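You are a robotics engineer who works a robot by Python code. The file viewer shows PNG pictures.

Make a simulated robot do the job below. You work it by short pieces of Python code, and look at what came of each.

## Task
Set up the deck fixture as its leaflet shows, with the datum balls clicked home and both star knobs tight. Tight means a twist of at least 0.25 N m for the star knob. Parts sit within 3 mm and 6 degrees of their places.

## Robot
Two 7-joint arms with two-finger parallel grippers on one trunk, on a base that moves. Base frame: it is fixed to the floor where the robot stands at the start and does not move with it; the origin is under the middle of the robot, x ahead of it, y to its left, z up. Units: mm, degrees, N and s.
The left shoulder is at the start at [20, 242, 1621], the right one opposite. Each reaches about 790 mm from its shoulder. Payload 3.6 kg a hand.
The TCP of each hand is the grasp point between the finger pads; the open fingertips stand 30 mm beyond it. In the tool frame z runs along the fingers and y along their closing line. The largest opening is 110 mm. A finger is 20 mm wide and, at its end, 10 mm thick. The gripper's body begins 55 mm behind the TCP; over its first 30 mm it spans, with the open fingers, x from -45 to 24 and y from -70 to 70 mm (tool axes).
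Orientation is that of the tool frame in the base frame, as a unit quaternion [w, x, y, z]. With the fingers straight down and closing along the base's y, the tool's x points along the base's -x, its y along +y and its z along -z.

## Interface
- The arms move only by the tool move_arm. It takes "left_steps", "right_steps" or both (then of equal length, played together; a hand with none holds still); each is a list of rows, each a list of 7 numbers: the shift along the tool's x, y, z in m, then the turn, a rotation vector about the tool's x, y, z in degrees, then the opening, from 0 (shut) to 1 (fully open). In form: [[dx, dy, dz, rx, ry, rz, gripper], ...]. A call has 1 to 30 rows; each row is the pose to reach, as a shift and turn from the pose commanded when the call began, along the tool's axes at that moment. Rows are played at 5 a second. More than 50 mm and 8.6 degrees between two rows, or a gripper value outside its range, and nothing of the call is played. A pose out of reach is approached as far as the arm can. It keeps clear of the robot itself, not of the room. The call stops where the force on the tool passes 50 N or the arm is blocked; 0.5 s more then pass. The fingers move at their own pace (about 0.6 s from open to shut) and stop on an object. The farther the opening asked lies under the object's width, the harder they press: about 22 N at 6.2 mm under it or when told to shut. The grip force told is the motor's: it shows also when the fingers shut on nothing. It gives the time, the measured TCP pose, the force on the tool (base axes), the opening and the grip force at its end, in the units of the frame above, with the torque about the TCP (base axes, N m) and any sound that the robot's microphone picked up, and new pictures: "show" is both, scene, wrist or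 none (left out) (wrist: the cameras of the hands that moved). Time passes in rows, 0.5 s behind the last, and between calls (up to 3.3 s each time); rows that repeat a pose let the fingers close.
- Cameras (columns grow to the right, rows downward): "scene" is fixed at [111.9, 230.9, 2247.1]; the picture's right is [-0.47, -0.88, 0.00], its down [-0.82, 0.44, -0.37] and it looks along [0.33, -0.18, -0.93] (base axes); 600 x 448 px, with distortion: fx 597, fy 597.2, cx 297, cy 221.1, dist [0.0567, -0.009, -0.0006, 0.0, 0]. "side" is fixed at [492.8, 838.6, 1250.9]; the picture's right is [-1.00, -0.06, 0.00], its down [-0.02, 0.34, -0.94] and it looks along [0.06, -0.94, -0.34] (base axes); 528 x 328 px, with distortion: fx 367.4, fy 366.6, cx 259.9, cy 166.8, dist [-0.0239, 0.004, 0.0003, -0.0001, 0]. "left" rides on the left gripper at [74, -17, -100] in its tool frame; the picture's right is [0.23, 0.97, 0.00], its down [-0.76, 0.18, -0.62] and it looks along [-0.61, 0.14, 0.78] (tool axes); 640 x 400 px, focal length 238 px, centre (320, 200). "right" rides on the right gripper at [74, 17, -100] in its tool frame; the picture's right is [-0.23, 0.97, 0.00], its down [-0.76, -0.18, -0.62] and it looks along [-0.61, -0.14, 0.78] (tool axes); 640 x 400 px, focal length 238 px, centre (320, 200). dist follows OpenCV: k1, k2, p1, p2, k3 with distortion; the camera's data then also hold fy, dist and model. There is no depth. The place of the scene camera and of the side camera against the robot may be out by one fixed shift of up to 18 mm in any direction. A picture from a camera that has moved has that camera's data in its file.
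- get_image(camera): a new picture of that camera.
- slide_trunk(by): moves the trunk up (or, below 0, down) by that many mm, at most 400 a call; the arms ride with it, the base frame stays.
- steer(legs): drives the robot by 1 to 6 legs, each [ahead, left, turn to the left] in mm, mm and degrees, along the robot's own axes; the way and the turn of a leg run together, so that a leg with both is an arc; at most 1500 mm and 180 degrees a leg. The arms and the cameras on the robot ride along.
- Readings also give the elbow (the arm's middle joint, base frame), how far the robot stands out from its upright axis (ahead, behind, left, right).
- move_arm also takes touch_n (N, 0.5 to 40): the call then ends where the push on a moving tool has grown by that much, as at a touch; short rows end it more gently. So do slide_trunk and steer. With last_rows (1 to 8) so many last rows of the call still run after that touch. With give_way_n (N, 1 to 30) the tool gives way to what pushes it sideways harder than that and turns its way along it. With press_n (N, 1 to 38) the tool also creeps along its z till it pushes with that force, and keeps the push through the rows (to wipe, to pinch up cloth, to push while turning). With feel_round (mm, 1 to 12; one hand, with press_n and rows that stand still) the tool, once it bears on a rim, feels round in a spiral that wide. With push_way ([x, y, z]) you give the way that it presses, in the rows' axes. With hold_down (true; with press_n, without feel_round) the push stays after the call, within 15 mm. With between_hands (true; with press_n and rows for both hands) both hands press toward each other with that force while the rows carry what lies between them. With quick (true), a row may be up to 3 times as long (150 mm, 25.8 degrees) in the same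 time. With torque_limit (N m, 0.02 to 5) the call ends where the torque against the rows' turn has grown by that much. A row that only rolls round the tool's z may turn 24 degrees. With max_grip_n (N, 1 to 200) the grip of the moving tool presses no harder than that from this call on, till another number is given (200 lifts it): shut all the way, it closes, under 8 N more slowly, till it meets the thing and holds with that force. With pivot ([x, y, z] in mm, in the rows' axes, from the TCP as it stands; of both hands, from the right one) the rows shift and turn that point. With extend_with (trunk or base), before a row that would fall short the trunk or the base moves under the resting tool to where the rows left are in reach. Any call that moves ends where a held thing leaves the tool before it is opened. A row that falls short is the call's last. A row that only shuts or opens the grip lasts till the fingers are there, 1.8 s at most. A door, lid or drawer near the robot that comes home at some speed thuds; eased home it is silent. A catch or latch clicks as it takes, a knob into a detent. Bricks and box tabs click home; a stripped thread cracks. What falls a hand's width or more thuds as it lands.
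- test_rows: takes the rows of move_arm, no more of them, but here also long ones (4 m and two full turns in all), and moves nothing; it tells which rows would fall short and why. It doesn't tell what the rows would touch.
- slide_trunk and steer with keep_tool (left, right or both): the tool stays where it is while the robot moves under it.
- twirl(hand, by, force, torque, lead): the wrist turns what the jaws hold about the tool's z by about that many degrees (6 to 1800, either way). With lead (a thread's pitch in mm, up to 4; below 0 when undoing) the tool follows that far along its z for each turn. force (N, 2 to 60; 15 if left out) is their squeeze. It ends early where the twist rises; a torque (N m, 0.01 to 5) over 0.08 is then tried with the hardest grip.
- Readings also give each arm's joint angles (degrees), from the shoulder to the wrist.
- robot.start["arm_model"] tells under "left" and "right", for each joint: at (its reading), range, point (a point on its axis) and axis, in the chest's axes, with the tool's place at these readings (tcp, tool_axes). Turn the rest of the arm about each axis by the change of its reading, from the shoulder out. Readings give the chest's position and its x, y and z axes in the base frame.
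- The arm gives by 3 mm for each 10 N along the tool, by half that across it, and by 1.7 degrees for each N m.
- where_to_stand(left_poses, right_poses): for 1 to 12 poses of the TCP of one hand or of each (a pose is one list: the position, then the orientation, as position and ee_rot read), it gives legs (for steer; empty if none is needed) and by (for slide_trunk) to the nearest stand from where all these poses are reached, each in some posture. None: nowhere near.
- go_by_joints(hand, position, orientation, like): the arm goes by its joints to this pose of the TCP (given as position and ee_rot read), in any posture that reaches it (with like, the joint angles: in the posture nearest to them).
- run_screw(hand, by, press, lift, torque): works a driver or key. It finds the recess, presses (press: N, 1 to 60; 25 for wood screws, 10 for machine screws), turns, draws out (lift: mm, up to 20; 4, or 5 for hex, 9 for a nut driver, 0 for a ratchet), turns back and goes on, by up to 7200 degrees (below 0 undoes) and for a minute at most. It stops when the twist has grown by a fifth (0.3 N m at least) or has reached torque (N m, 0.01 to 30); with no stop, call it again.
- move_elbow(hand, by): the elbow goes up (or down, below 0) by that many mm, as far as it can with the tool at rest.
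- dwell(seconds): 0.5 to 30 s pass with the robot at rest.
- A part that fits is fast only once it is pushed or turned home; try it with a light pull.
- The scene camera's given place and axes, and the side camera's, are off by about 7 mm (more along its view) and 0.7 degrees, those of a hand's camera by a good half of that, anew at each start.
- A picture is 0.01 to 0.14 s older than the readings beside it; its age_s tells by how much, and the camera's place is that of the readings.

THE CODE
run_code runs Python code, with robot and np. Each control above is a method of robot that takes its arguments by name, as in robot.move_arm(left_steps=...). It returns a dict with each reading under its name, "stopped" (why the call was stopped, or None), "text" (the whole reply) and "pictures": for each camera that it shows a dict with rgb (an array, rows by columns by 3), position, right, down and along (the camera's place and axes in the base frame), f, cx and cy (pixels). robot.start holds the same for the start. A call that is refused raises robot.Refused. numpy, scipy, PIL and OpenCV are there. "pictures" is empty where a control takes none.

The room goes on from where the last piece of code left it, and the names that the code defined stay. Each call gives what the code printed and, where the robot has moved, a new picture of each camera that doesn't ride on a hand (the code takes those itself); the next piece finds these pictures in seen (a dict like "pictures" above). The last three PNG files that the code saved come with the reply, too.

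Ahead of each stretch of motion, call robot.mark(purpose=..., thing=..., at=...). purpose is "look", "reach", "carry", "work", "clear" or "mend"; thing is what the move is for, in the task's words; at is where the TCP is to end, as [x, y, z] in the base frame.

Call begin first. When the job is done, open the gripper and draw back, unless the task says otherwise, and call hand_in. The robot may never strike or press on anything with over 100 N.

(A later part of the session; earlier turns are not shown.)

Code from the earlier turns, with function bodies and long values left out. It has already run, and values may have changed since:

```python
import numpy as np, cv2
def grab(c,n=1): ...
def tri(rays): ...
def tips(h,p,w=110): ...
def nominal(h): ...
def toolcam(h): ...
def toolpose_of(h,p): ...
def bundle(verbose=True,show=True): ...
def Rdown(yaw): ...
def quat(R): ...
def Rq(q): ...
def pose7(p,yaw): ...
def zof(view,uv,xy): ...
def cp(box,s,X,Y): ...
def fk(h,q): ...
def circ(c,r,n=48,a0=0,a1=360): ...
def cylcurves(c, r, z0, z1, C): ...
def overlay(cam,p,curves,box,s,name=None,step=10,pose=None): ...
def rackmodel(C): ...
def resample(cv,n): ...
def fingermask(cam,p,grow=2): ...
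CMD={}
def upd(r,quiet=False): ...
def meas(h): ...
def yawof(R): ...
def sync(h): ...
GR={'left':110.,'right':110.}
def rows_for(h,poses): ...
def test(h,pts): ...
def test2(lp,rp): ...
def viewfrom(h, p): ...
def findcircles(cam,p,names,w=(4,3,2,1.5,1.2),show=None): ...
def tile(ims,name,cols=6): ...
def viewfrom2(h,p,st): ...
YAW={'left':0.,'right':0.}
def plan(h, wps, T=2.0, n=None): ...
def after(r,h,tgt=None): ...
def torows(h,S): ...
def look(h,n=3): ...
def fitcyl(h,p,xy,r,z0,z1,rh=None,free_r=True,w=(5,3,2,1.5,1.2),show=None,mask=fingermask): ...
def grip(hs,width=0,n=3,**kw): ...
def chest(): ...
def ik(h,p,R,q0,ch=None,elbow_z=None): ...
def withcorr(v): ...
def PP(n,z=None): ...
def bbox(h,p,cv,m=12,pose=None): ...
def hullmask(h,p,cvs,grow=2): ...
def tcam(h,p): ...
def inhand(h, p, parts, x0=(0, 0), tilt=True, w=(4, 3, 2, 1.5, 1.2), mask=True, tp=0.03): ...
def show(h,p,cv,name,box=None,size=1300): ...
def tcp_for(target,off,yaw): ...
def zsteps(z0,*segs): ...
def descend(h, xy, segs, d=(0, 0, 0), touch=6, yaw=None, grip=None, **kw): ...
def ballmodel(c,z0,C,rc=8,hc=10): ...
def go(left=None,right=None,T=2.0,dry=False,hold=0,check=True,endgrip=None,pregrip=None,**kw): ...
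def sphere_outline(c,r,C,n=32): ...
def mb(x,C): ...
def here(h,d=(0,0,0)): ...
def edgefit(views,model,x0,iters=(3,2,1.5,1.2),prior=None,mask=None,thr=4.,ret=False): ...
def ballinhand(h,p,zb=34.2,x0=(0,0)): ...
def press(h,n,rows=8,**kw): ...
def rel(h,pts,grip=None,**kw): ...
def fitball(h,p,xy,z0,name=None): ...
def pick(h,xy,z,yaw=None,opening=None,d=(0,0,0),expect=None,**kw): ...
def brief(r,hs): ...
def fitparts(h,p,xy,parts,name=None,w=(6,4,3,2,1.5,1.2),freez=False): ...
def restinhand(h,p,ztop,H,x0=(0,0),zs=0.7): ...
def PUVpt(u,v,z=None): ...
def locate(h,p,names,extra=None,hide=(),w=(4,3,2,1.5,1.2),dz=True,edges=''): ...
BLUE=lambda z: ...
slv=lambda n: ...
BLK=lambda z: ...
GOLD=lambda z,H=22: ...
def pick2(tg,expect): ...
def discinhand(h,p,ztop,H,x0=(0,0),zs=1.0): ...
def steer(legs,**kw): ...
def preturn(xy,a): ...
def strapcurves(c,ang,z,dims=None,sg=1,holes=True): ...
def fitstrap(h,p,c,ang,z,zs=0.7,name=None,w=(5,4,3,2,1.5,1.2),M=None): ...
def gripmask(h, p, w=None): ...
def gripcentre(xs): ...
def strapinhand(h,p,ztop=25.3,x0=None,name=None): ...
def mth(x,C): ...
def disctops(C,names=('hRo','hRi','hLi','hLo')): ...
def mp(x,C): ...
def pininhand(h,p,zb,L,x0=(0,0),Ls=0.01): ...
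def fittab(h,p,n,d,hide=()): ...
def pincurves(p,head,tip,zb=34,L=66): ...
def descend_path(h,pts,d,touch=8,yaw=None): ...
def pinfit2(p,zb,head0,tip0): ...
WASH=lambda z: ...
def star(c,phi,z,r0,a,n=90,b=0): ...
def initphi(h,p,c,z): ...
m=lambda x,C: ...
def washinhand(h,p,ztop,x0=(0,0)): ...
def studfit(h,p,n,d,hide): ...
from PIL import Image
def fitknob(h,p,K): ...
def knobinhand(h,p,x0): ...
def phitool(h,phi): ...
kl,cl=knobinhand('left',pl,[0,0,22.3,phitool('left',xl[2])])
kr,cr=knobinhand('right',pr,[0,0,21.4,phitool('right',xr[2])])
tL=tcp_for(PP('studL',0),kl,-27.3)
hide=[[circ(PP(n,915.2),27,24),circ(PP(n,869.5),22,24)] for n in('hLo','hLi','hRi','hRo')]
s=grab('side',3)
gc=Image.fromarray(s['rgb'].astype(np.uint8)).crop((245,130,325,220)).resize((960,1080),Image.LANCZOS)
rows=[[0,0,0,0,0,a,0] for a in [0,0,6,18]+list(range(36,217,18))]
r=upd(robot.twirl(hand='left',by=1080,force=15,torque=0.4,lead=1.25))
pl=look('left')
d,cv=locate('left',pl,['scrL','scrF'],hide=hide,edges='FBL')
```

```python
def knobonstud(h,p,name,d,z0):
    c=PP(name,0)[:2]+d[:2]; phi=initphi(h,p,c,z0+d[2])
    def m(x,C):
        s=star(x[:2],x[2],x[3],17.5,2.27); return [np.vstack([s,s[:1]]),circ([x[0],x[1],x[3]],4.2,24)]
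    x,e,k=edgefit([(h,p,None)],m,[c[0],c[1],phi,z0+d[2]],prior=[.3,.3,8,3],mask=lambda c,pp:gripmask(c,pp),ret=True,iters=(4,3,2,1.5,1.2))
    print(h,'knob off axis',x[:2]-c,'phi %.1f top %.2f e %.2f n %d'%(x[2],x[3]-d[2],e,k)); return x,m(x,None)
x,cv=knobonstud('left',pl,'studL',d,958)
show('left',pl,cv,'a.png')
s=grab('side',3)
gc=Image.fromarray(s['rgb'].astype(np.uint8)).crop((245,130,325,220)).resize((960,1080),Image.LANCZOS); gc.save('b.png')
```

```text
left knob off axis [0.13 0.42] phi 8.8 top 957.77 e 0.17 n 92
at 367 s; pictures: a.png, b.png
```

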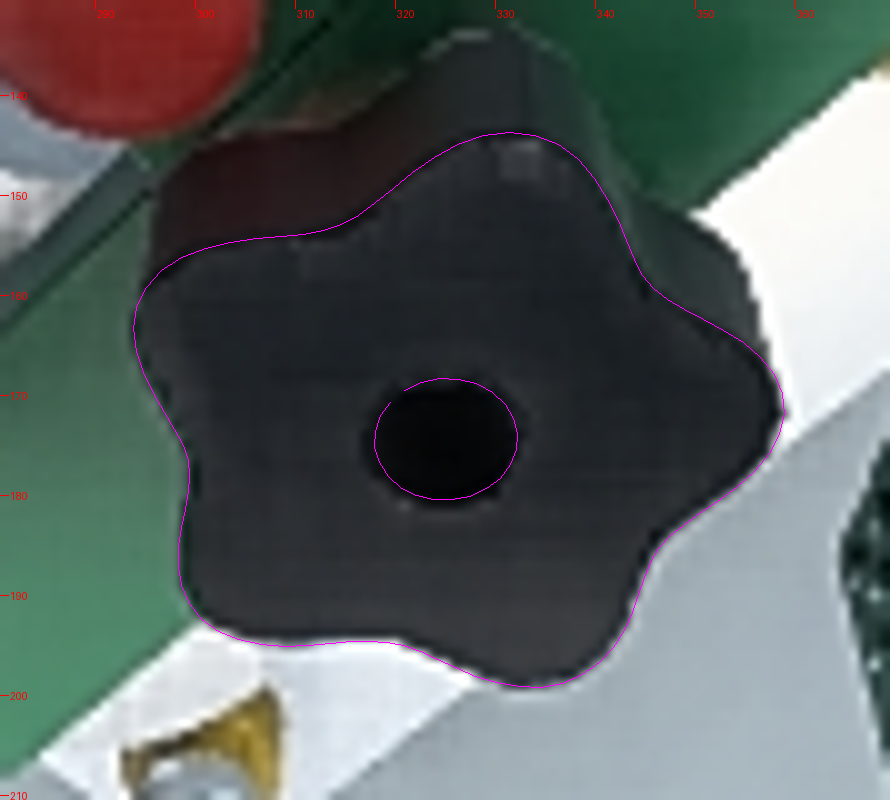

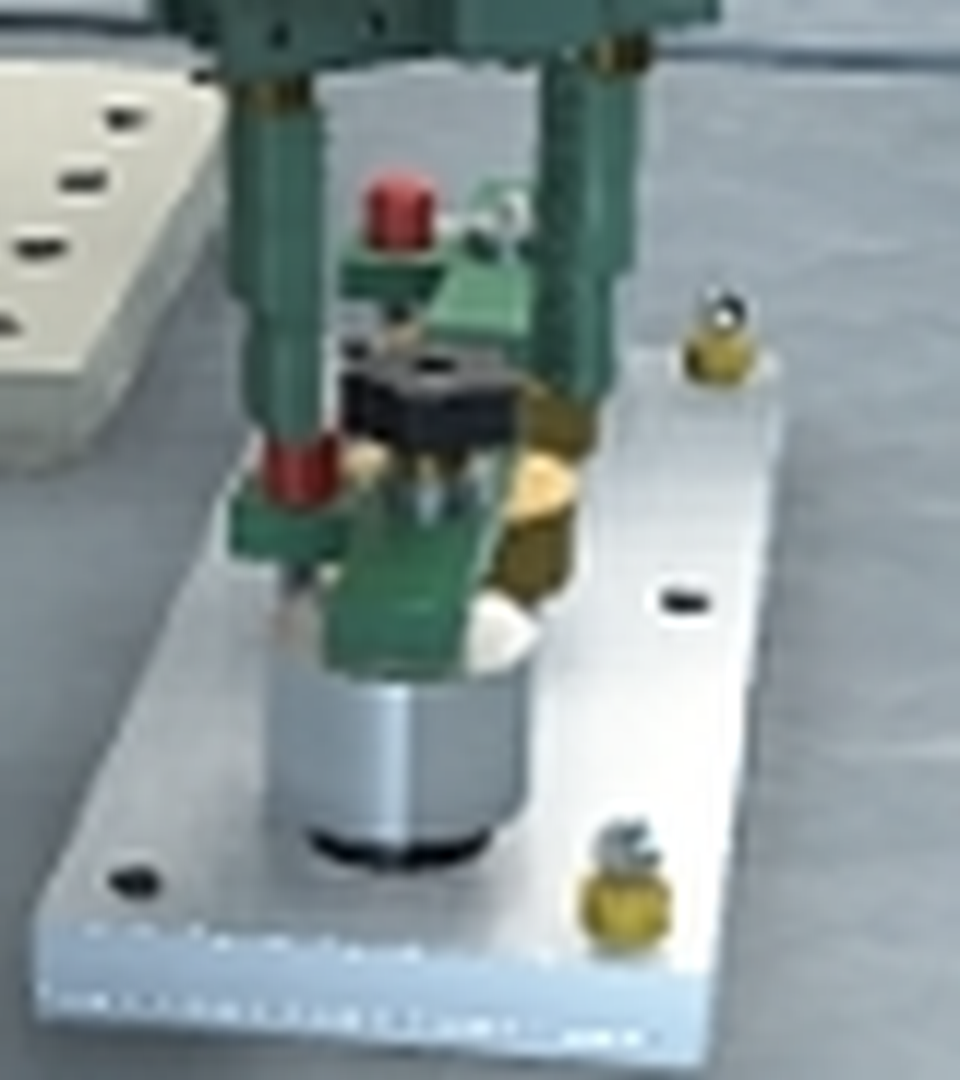

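```python
robot.mark(purpose="work",thing="left star knob",at=[488.7,-64.6,979.2])
r=upd(robot.twirl(hand='left',by=720,force=15,torque=0.4,lead=1.25))
print(r['text'])
after(r,'left'); GR['left']=r['left_width']
pl=look('left')
Image.fromarray(pl['rgb']).resize((1280,800),Image.LANCZOS).save('c.png')
d,cv=locate('left',pl,['scrL','scrF'],hide=hide,edges='FBL')
print('true',meas('left')[0]-d,YAW)
x,cv=knobonstud('left',pl,'studL',d,957)
```

```text
time: 396.9
left_position: [488.7, -62.7, 980.0]
left_ee_rot: [0.005, 0.964, 0.266, -0.01]
left_wrist_force: [-0.2, -0.2, 0.3]
left_mean force: [-0.34, 0.07, 0.12]
left_wrist_torque: [0.05, 0.02, 0.01]
left_width: 57.2
left_gripper_force: 0.0
left_joint angles: [76.0, 16.2, -107.5, 104.5, 94.8, -86.3, -35.1]
left_elbow: [457.5, 211.0, 1262.3]
right_position: [671.5, -191.0, 890.9]
right_ee_rot: [-0.001, -0.54, 0.842, -0.001]
right_wrist_force: [-1.0, 0.4, 1.2]
right_mean force: [-0.31, 0.0, 1.28]
right_wrist_torque: [0.02, 0.03, -0.02]
right_width: 37.0
right_gripper_force: 22.2
right_joint angles: [50.1, 11.1, -63.6, 55.6, 75.8, -94.3, 6.7]
right_elbow: [451.9, -368.5, 1155.3]
trunk travel left (down, up): [-470.0, 293.0]
robot x, y, heading: [156.8, -118.8, 4.5]
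stands out: [565.0, 296.0, 363.0, 355.0]
chest position: [173.2, -113.4, 1356.5]
chest axes: [[0.996, 0.081, -0.0388], [-0.0811, 0.9967, 0.0], [0.0387, 0.0032, 0.9992]]
stops so far: 1, the hardest at 63 N
fingers rolled: 161.0
strokes: 4
stopped: the twist at the wrist rose to the torque asked for
left plate seen off by [-0.18 -0.51  0.8  -0.  ] e 0.07 n 107
true [488.88 -62.19 979.2 ] {'left': -149.1453445824106, 'right': np.float64(65.3466027157815)}
left knob off axis [-0.52 -0.22] phi 48.1 top 957.20 e 0.20 n 90
at 397 s; pictures: scene, side, c.png
```

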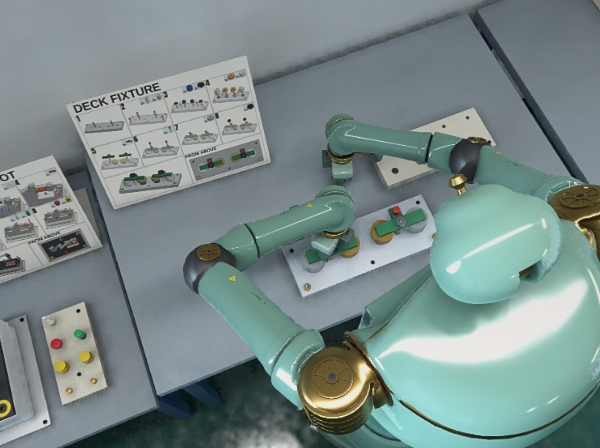

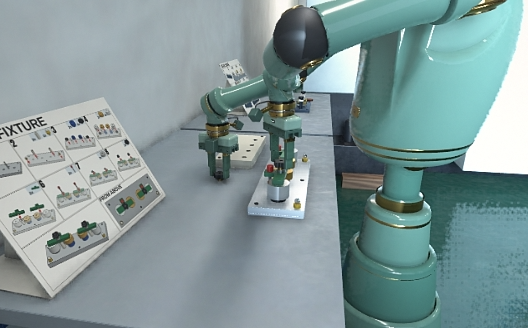

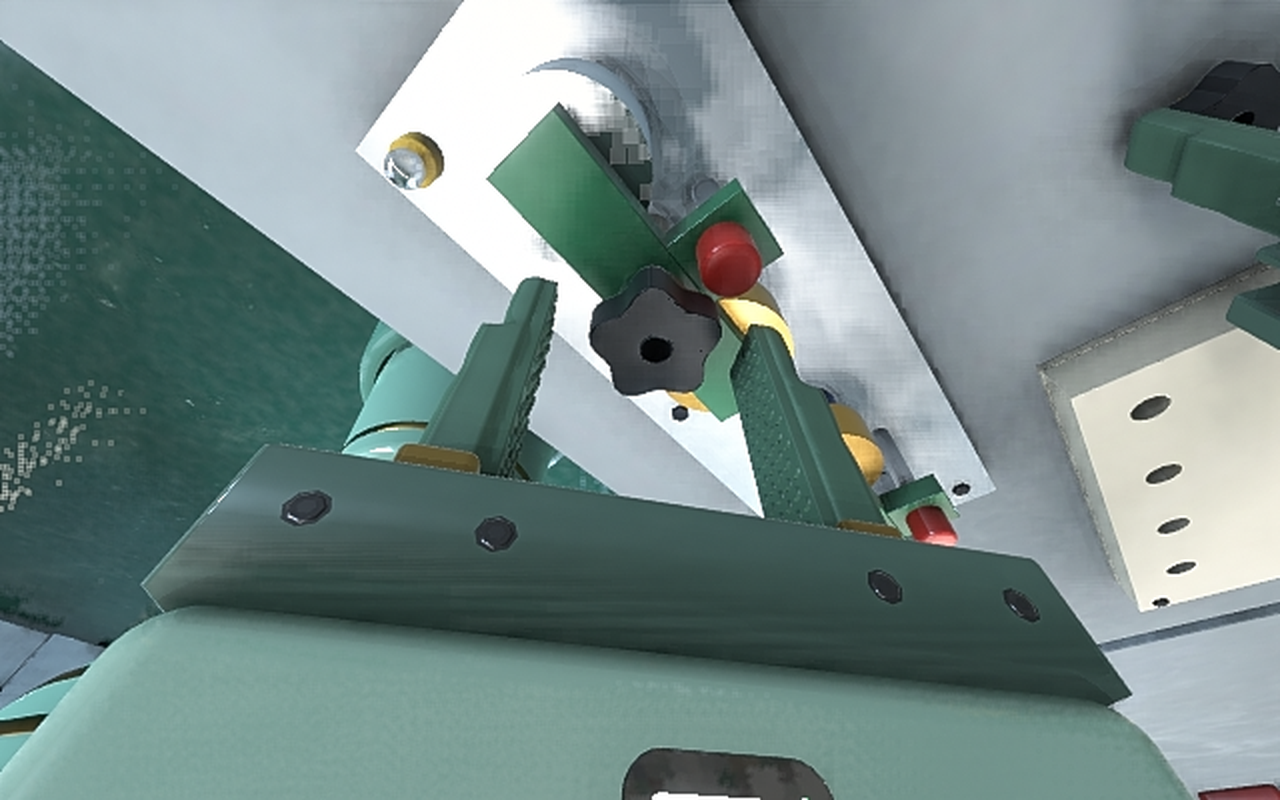

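```python
here('left'); here('right'); GR['left']=57.2
pL=CMD['left'][0]; pR=CMD['right'][0]
tR=tcp_for(PP('studR',0),kr,84); print(tR)
W=dict(left=[([pL[0],pL[1],1020],None,None,20),([470,40,1060],-130,None),([440,170,1080],-95,None)],
       right=[([pR[0],pR[1],935],None,None,18),([610,-210,1006],72,None,36),([tR[0]+10,tR[1]+2,1007],84,None,36),([tR[0],tR[1],999],84,None,7)])
S=go(**W,dry=True)
print(S['left'].round(0)); print(S['right'].round(0))
```

```text
[ 469.46 -242.42]
13 rows; every row is in reach
[[ 489.  -63.  984. -149.   57.]
 [ 489.  -63.  995. -149.   57.]
 [ 488.  -59. 1011. -149.   57.]
 [ 485.  -44. 1025. -146.   57.]
 [ 480.  -15. 1039. -140.   57.]
 [ 474.   18. 1051. -134.   57.]
 [ 468.   47. 1060. -128.   57.]
 [ 462.   74. 1065. -121.   57.]
 [ 456.   99. 1069. -114.   57.]
 [ 451.  124. 1073. -107.   57.]
 [ 445.  148. 1077. -101.   57.]
 [ 441.  164. 1079.  -97.   57.]
 [ 440.  170. 1080.  -95.   57.]]
[[ 672. -191.  895.   65.    0.]
 [ 672. -191.  908.   65.    0.]
 [ 670. -191.  926.   66.    0.]
 [ 659. -195.  948.   67.    0.]
 [ 638. -201.  973.   69.    0.]
 [ 614. -208.  995.   71.    0.]
 [ 584. -216. 1006.   74.    0.]
 [ 551. -224. 1006.   77.    0.]
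 [ 516. -232. 1007.   81.    0.]
 [ 489. -238. 1006.   83.    0.]
 [ 475. -241. 1003.   84.    0.]
 [ 471. -242. 1000.   84.    0.]
 [ 469. -242.  999.   84.    0.]]
at 397 s; pictures: scene, side
```

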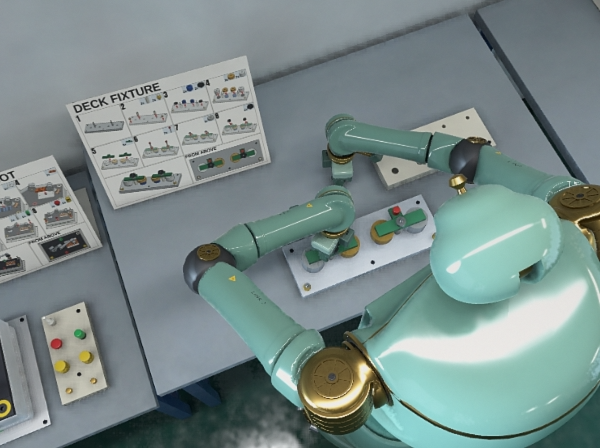

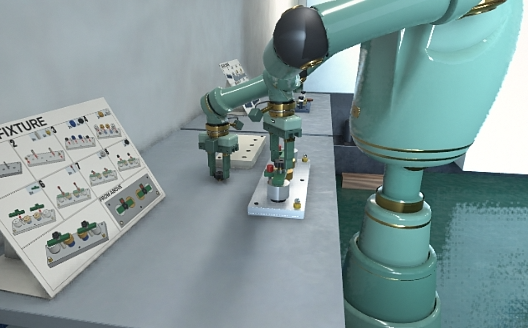

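```python
W['left'][-1]=([415,190,1095],-95,None)
robot.mark(purpose="carry",thing="right star knob",at=[tR[0],tR[1],986])
r=go(**W)
pr=look('right')
kr2,cr=knobinhand('right',pr,kr[:4])
d,cv=locate('right',pr,['scrR','scrF'],hide=hide,edges='FBR')
tR=tcp_for(PP('studR',0),(kr+kr2)/2,84)
print('true',meas('right')[0]-d,'want',tR)
overlay('right',pr,cv+cr+[circ(PP('studR',935)+d,12,32)],(100,0,540,260),3,'a.png')
```

```text
left t=400.0 p=[413.2, 189.5, 1094.3] yaw=-94.6 F=[0.2, 0.0, -0.4] T=[-0.03, 0.0, 0.0] w=57.2 g=0.0 elbow=[264.3, 428.2, 1353.4] q=[96.1, 73.6, -112.1, 140.6, 104.0, -92.2, -3.6]
right t=400.0 p=[468.7, -243.7, 998.7] yaw=83.7 F=[-1.2, -0.5, 0.0] T=[0.03, 0.02, 0.02] w=37.0 g=22.0 elbow=[398.6, -524.0, 1169.9] q=[42.3, 41.2, -70.2, 126.1, 92.8, -120.4, 37.7]
right knob in hand [ 0.79 -0.44 21.88 37.52] tilt [-0.08  0.01] e 0.29 n 58
right plate seen off by [-0.22  0.5   0.48  0.03] e 0.11 n 78
true [ 468.92 -244.2   998.22] want [ 469.35 -242.64]
at 400 s; pictures: scene, side, a.png
```

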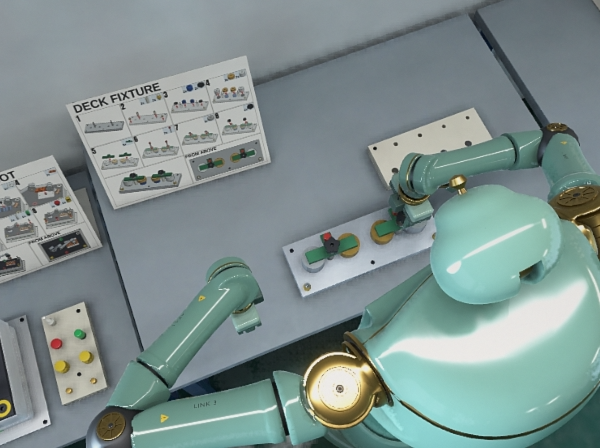

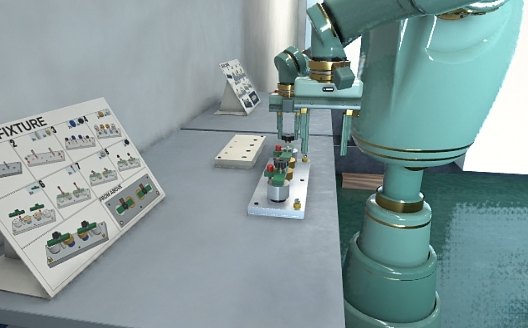

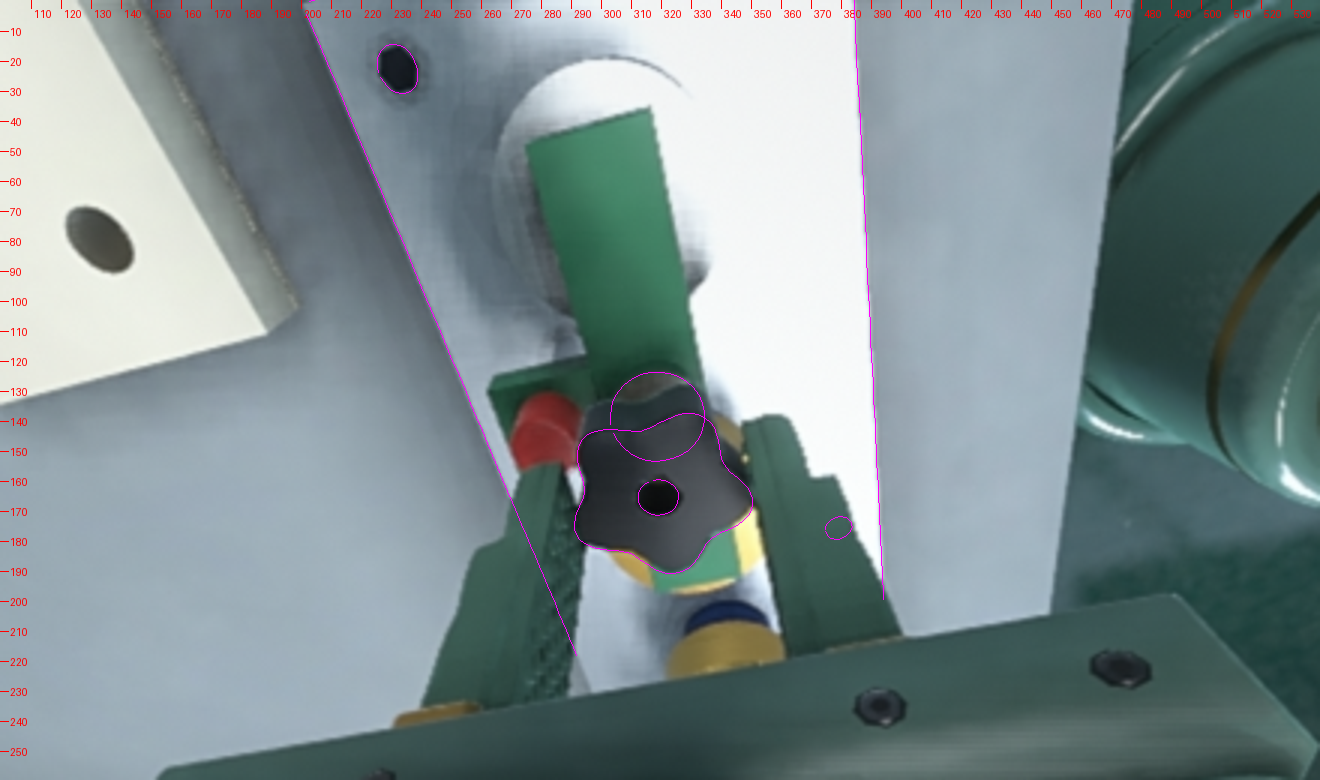

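```python
kro=0.75*kr+0.25*kr2
tR=tcp_for(PP('studR',0),kro,84)
robot.mark(purpose="carry",thing="right star knob",at=[tR[0],tR[1],984])
r=descend('right',tR,[(989,2.1),(981,1.0)],d,touch=4,yaw=84)
print([l for l in r['text'].split('\n') if 'allow' in l])
pr=look('right')
kr3,cr=knobinhand('right',pr,kr[:4])
d,cv=locate('right',pr,['scrR','scrF'],hide=hide,edges='FBR')
print('true',meas('right')[0]-d,'want',tR)
overlay('right',pr,cv+cr+[circ(PP('studR',935)+d,12,32)],(100,0,540,260),3,'a.png')
for rows,kw in (([[0,0,0,0,0,a,0] for a in [0,0,6,18]+list(range(36,217,18))],dict(pivot=[kro[0],kro[1],44])),):
    try: print(robot.test_rows(right_steps=rows,**kw)['text'])
    except Exception as e: print(e)
```

```text
right t=403.3 p=[468.3, -242.0, 983.7] yaw=84.3 F=[-0.6, -0.2, 1.3] T=[-0.03, 0.07, 0.01] w=37.0 g=22.1 elbow=[395.1, -521.3, 1160.4] q=[40.8, 40.2, -70.9, 124.0, 89.8, -119.3, 35.7]
  >> ["stopped in row 13 (right hand): the force on the tool changed by as much as was asked; the commanded pose now lies on the row's line, as far along as the tool got"]
["right joints allow a turn about the tool's z of: [130.0, -200.0]"]
right knob in hand [ 1.15 -0.53 21.99 37.38] tilt [-0.05  0.  ] e 0.18 n 48
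right plate seen off by [-1.24  0.61  0.03  0.12] e 0.13 n 85
true [ 469.54 -242.61  983.67] want [ 469.41 -242.53]
right hand would fall short: row 11, 12, 13, 14, 15 (row 11: joint 7 at its end (1 is at the shoulder); short by 1.0 mm and 6.0 degrees; another posture of the arm reaches the last pose; with extend_with the robot looks for a place from which the rows are in reach)
at 403 s; pictures: scene, side, a.png
```

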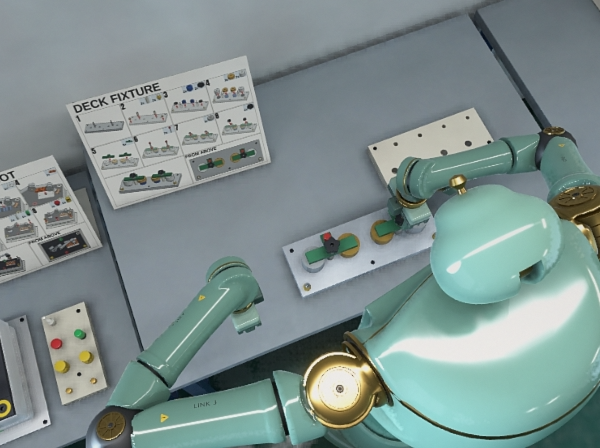

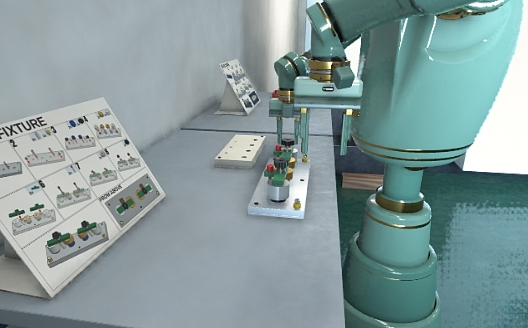

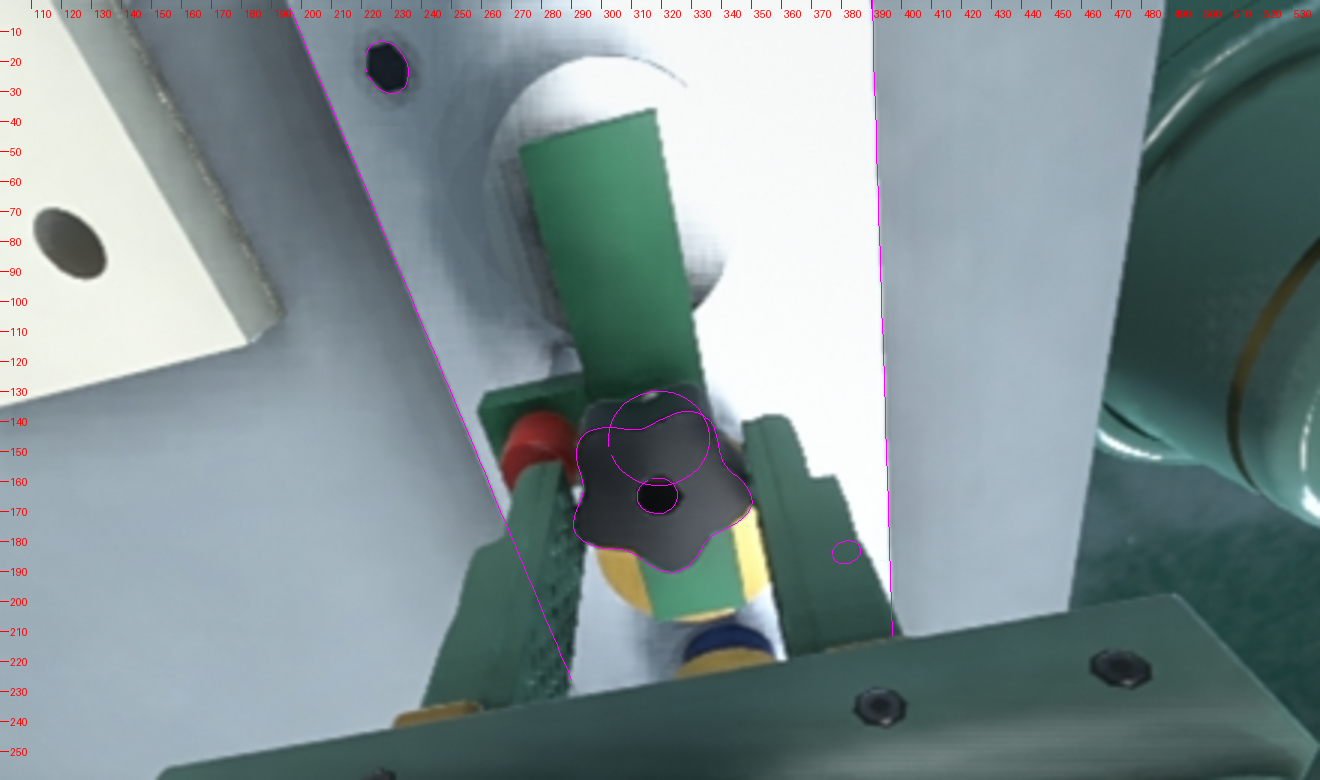

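```python
A=[-6,-22,-40,-58,-74,-84,-74,-58]+list(range(-40,105,18))+[116,120]
rows=[[0,0,0,0,0,a,0] for a in A]
piv=[1.15,-0.35,44]
print(len(rows),robot.test_rows(right_steps=rows,pivot=piv)['text'])
robot.mark(purpose="work",thing="right star knob",at=[469.6,-243.7,983])
try:
    r=upd(robot.move_arm(right_steps=rows,press_n=5,torque_limit=0.15,pivot=piv))
    YAW['right']=84-120; after(r,'right'); brief(r,['right']); print([l for l in r['text'].split('\n') if 'allow' in l])
    pr=look('right')
    kr3,cr=knobinhand('right',pr,kr[:4])
    d,cv=locate('right',pr,['scrR','scrF'],hide=hide,edges='FBR')
    print('true',meas('right')[0]-d)
    overlay('right',pr,cv+cr+[circ(PP('studR',935)+d,12,32)],(100,0,540,260),3,'a.png')
except robot.Refused as e: print('refused',e)
```

```text
19 every row is in reach
right t=404.2 p=[469.8, -240.5, 983.8] yaw=88.9 F=[-0.8, 1.3, -0.7] T=[0.04, 0.01, 0.0] w=36.6 g=20.8 elbow=[393.7, -517.8, 1162.1] q=[41.4, 40.2, -71.4, 123.8, 89.8, -118.7, 30.9]
  >> ['stopped in row 3 (right hand): the torque grew by the amount asked; the commanded pose is now the measured one']
["right joints allow a turn about the tool's z of: [140.0, -200.0]"]
right knob in hand [ 2.28  0.32 22.23 46.11] tilt [-0.1  -0.01] e 0.15 n 48
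right plate seen off by [-0.73  1.26  0.24 -0.  ] e 0.10 n 75
true [ 470.53 -241.76  983.56]
at 404 s; pictures: scene, side, a.png
```

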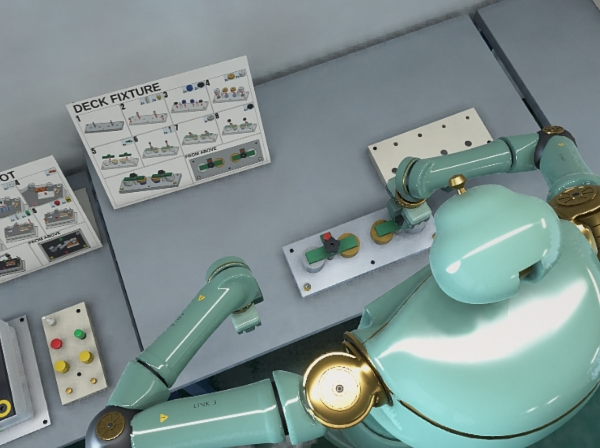

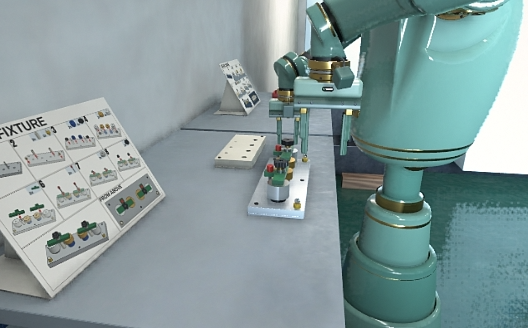

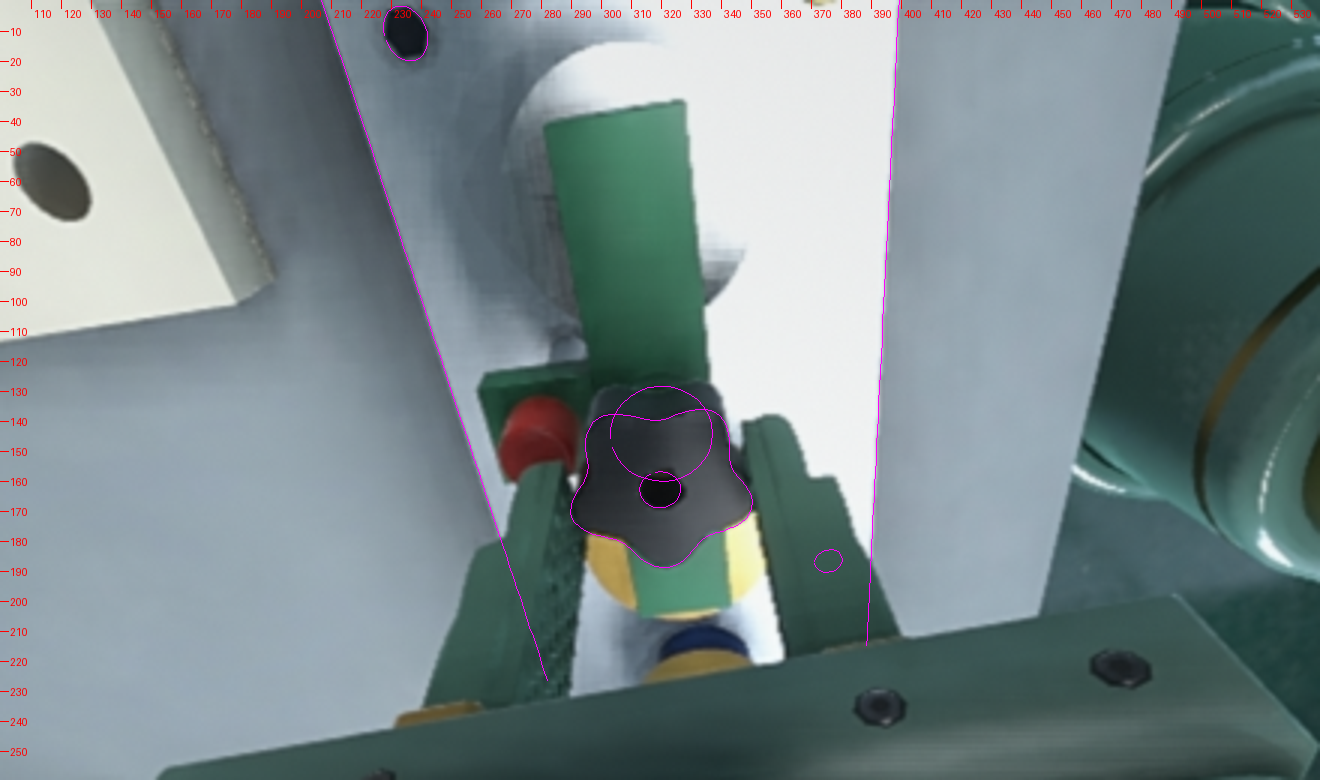

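```python
A=[0,0,6,18]+list(range(34,115,16))+[126]
rows=[[0,0,0,0,0,a,0] for a in A]
piv=[2.1,0.5,44]
print(len(rows),robot.test_rows(right_steps=rows,pivot=piv)['text'])
robot.mark(purpose="work",thing="right star knob",at=[469.6,-243.7,983])
r=upd(robot.move_arm(right_steps=rows,press_n=5,torque_limit=0.15,pivot=piv))
YAW['right']=89-126; after(r,'right'); brief(r,['right']); print([l for l in r['text'].split('\n') if 'allow' in l])
pr=look('right')
kr4,cr=knobinhand('right',pr,kr3[:4])
d,cv=locate('right',pr,['scrR','scrF'],hide=hide,edges='FBR')
print('true',meas('right')[0]-d)
overlay('right',pr,cv+cr+[circ(PP('studR',935)+d,12,32)],(100,0,540,260),3,'a.png')
```

```text
11 every row is in reach
right t=406.8 p=[469.9, -246.1, 983.2] yaw=-36.7 F=[1.8, -2.4, 5.1] T=[-0.08, -0.05, 0.06] w=36.6 g=21.0 elbow=[401.6, -523.9, 1171.3] q=[43.3, 41.5, -73.6, 124.0, 89.3, -116.5, 155.9]
["right joints allow a turn about the tool's z of: [10.0, -320.0]"]
right knob in hand [ 1.89  0.46 22.65 44.55] tilt [-0.17 -0.02] e 0.26 n 59
right plate seen off by [-1.69 -0.41 -0.05 -0.02] e 0.06 n 85
true [ 471.59 -245.69  983.25]
at 407 s; pictures: scene, side, a.png
```

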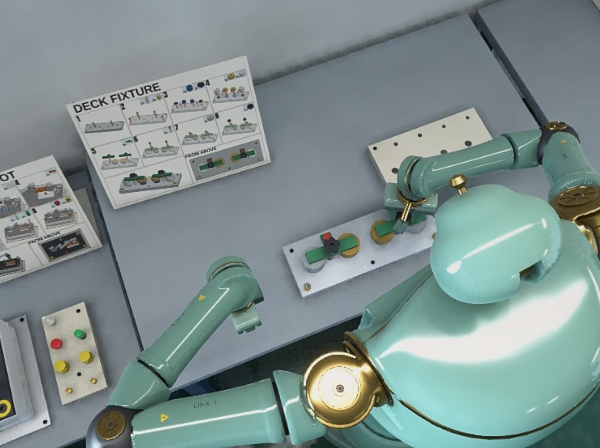

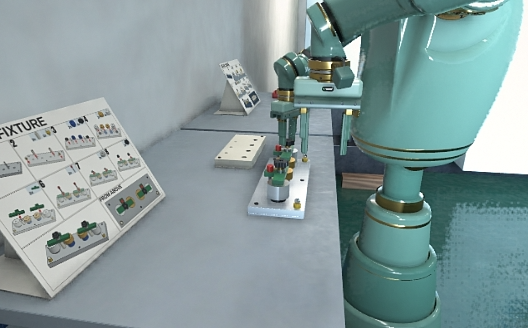

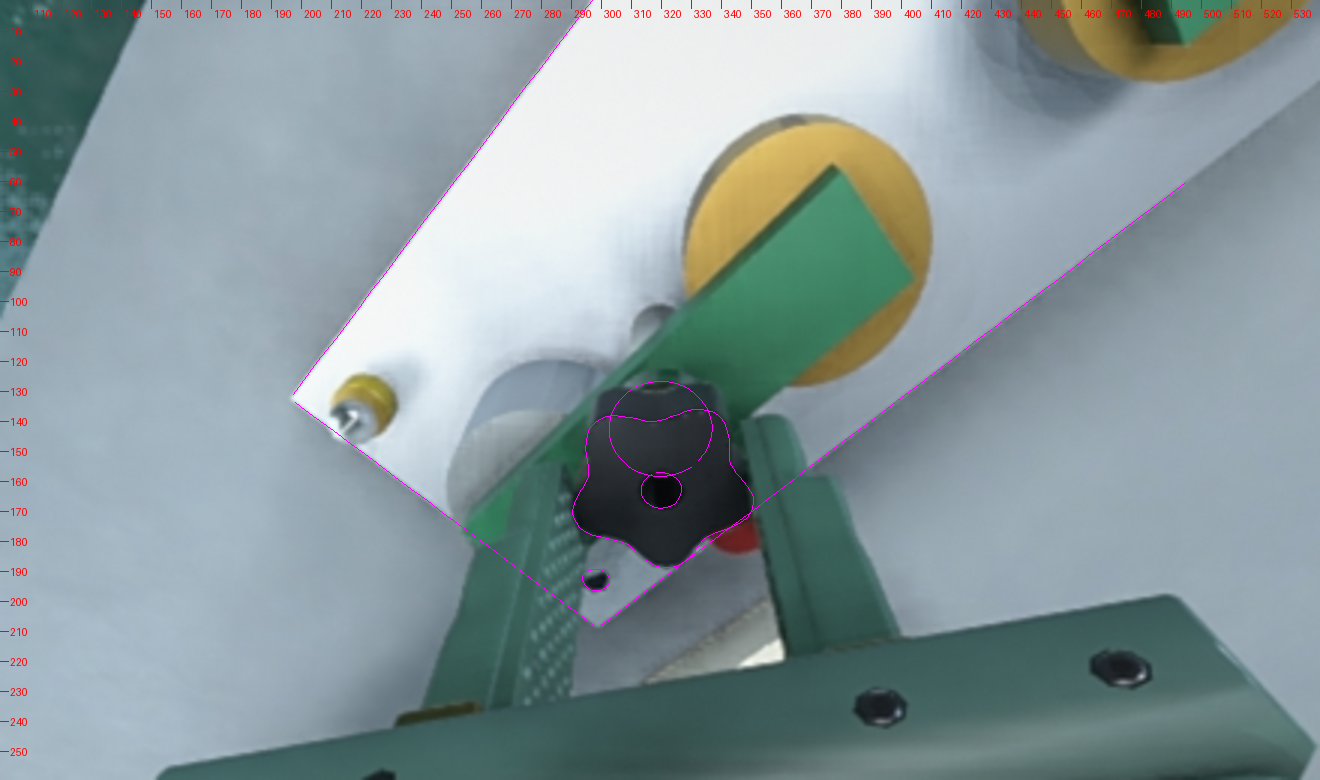

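```python
R=meas('right')[1]; sh=R.T@np.array([-1.7,1.6,1.8])/1000
g=48/110
rows=[[0,0,0,0,0,0,g],[*(sh*.5),0,0,0,g],[*sh,0,0,0,g]]+[[*sh,0,0,-a,g] for a in [8,28,50,72,94,116,138,160,175,180]]
rows=[[float(v) for v in x] for x in rows]
print(robot.test_rows(right_steps=rows)['text'])
robot.mark(purpose="work",thing="right star knob",at=[469.6,-243.7,980])
r=upd(robot.move_arm(right_steps=rows))
GR['right']=48; YAW['right']=-37+180; after(r,'right'); brief(r,['right']); print([l for l in r['text'].split('\n') if 'allow' in l])
pr=look('right')
d,cv=locate('right',pr,['scrR','scrF'],hide=hide,edges='FBR')
tt=meas('right')[0]-d; print('true',tt)
x,ck=knobonstud('right',pr,'studR',d,961.4)
overlay('right',pr,cv+ck,(100,0,540,260),3,'a.png')
if np.linalg.norm(tt[:2]-PP('studR',0)[:2])<1.6 and 982.5<tt[2]<986 and abs(x[3]-d[2]-961.4)<1.2 and not r['stopped']:
    r=upd(robot.twirl(hand='right',by=1620,force=15,torque=0.4,lead=1.25))
    print(r['text'])
    after(r,'right'); GR['right']=r['right_width']
    pr=look('right')
    d,cv=locate('right',pr,['scrR','scrF'],hide=hide,edges='FBR')
    print('true',meas('right')[0]-d,YAW)
    x,ck=knobonstud('right',pr,'studR',d,957)
    overlay('right',pr,cv+ck,(100,0,540,260),3,'b.png')
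```

```text
every row is in reach
right t=410.5 p=[469.2, -242.1, 983.4] yaw=143.0 F=[0.4, -1.0, -0.5] T=[-0.01, 0.02, 0.01] w=47.9 g=0.0 elbow=[404.0, -521.0, 1174.0] q=[44.6, 41.4, -75.1, 124.2, 89.5, -115.5, -23.2]
["right joints allow a turn about the tool's z of: [190.0, -140.0]"]
right plate seen off by [-0.55  1.53  0.19  0.05] e 0.07 n 105
true [ 469.75 -243.63  983.21]
right knob off axis [-0.23 -0.2 ] phi 26.2 top 960.89 e 0.11 n 77
time: 468.8
left_position: [413.2, 189.5, 1095.0]
left_ee_rot: [0.002, 0.736, 0.677, -0.002]
left_wrist_force: [0.3, -1.0, -0.3]
left_mean force: [-0.02, -0.19, -0.06]
left_wrist_torque: [-0.04, -0.01, 0.01]
left_width: 57.2
left_gripper_force: 0.0
left_joint angles: [96.3, 73.6, -112.1, 140.7, 104.3, -92.5, -3.6]
left_elbow: [264.3, 428.2, 1353.4]
right_position: [468.8, -244.8, 980.0]
right_ee_rot: [0.002, 0.233, 0.972, -0.003]
right_wrist_force: [0.2, -0.2, -0.2]
right_mean force: [-0.27, 0.0, -0.72]
right_wrist_torque: [0.04, -0.02, -0.06]
right_width: 56.0
right_gripper_force: 0.0
right_joint angles: [60.8, 43.0, -94.3, 124.2, 86.8, -99.6, 146.7]
right_elbow: [439.0, -525.2, 1221.9]
trunk travel left (down, up): [-470.0, 294.0]
robot x, y, heading: [156.8, -118.8, 4.4]
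stands out: [354.0, 296.0, 599.0, 496.0]
chest position: [173.2, -113.4, 1356.3]
chest axes: [[0.996, 0.081, -0.0389], [-0.0811, 0.9967, -0.0001], [0.0388, 0.0032, 0.9992]]
stops so far: 1, the hardest at 63 N
fingers rolled: 1070.0
strokes: 7
right plate seen off by [ 0.39 -0.92  0.1   0.09] e 0.11 n 78
true [ 468.41 -243.88  979.9 ] {'left': np.float64(-94.62004751790442), 'right': -26.960995821904532}
right knob off axis [0.26 0.05] phi 31.9 top 957.54 e 0.14 n 90
at 469 s; pictures: scene, side, a.png, b.png
```

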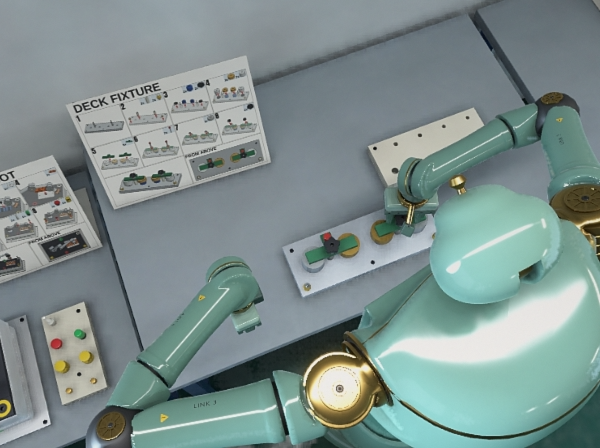

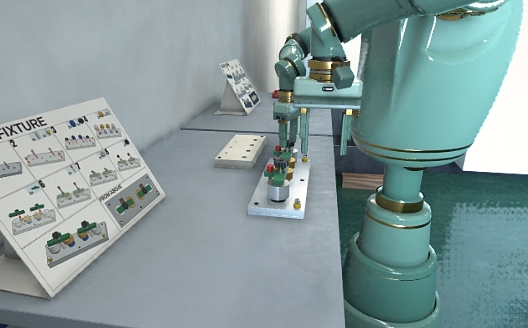

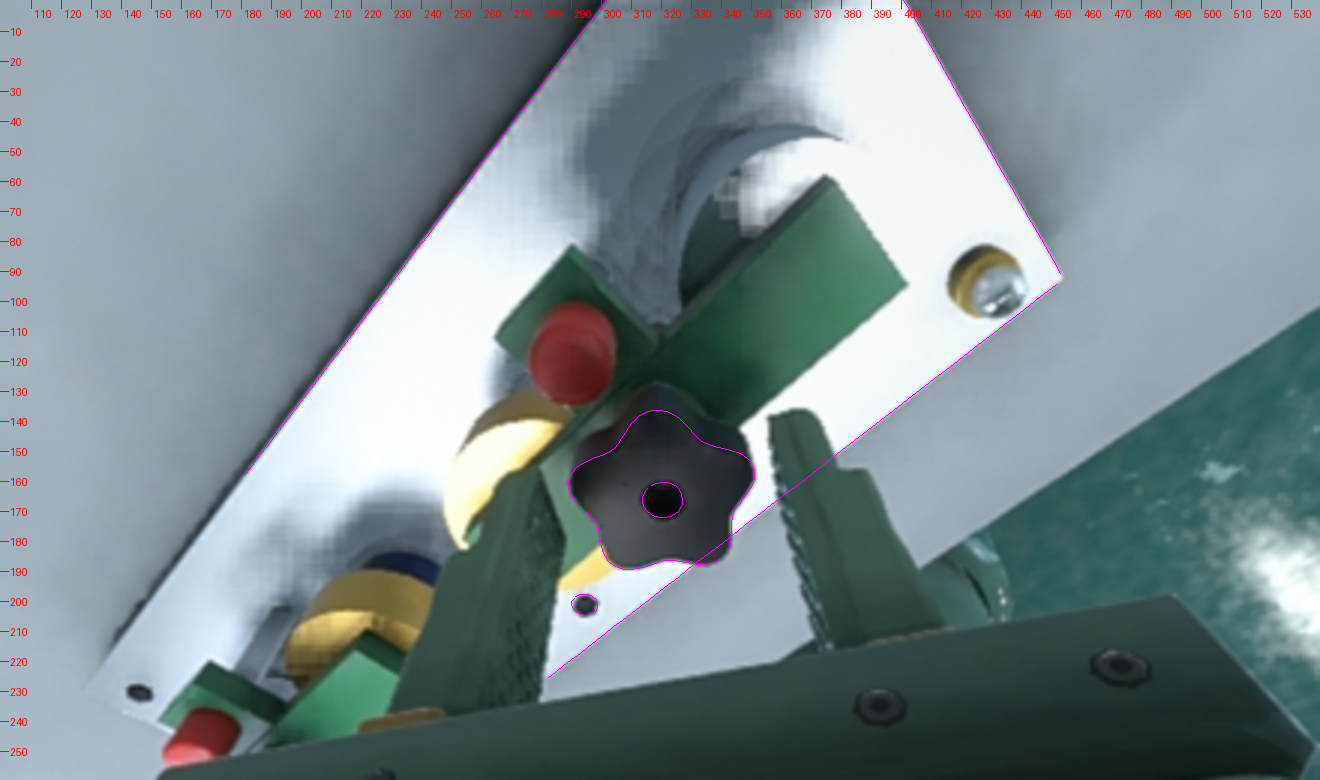

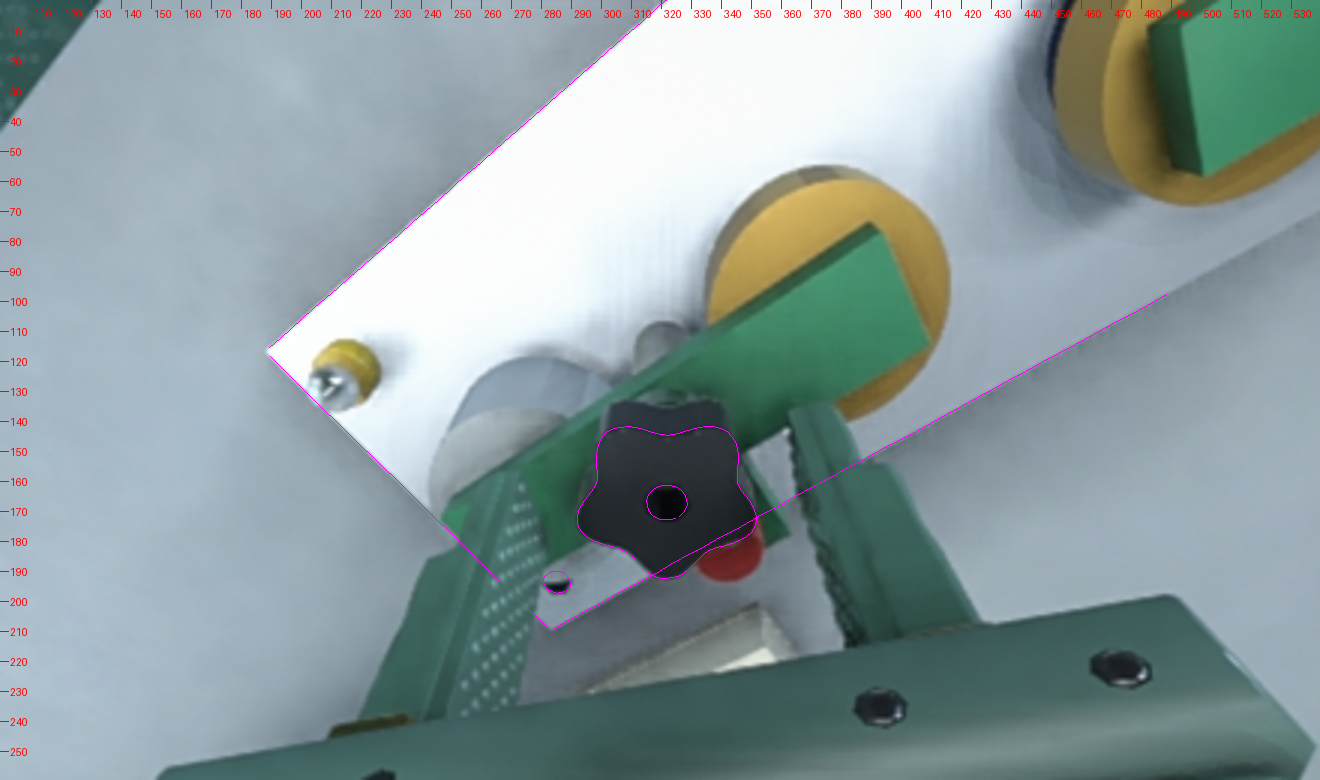

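```python
robot.mark(purpose="work",thing="right star knob",at=[469.6,-243.7,979.2])
r=upd(robot.twirl(hand='right',by=720,force=15,torque=0.4,lead=1.25))
print(r['text'])
after(r,'right'); GR['right']=r['right_width']
pr=look('right')
d,cv=locate('right',pr,['scrR','scrF'],hide=hide,edges='FBR')
print('true',meas('right')[0]-d,YAW)
x,ck=knobonstud('right',pr,'studR',d,957)
overlay('right',pr,cv+ck,(100,0,540,260),3,'b.png')
```

```text
time: 509.0
left_position: [413.2, 189.5, 1095.1]
left_ee_rot: [0.002, 0.736, 0.677, -0.002]
left_wrist_force: [-0.2, 0.3, -0.5]
left_mean force: [-0.01, -0.1, 0.02]
left_wrist_torque: [0.0, -0.03, 0.05]
left_width: 57.2
left_gripper_force: 0.1
left_joint angles: [96.3, 73.6, -112.1, 140.7, 104.3, -92.5, -3.6]
left_elbow: [264.3, 428.2, 1353.4]
right_position: [468.5, -245.7, 977.2]
right_ee_rot: [0.003, 0.796, -0.606, 0.004]
right_wrist_force: [1.0, -0.2, -0.3]
right_mean force: [-0.16, -0.31, 0.01]
right_wrist_torque: [-0.02, 0.02, -0.03]
right_width: 55.7
right_gripper_force: 0.2
right_joint angles: [65.2, 42.5, -99.8, 123.9, 85.9, -95.4, 14.4]
right_elbow: [449.9, -524.0, 1238.4]
trunk travel left (down, up): [-470.0, 294.0]
robot x, y, heading: [156.8, -118.8, 4.5]
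stands out: [356.0, 296.0, 599.0, 497.0]
chest position: [173.2, -113.4, 1356.3]
chest axes: [[0.996, 0.081, -0.0389], [-0.0811, 0.9967, -0.0001], [0.0388, 0.0032, 0.9992]]
stops so far: 1, the hardest at 63 N
fingers rolled: 258.0
strokes: 5
stopped: the twist at the wrist rose to the torque asked for
right plate seen off by [-0.02  0.95 -0.04  0.03] e 0.10 n 91
true [ 468.52 -246.65  977.24] {'left': np.float64(-94.62004751790442), 'right': 105.435510213643}
right knob off axis [-0.09  0.38] phi 47.1 top 955.91 e 0.19 n 77
at 509 s; pictures: scene, side, b.png
```

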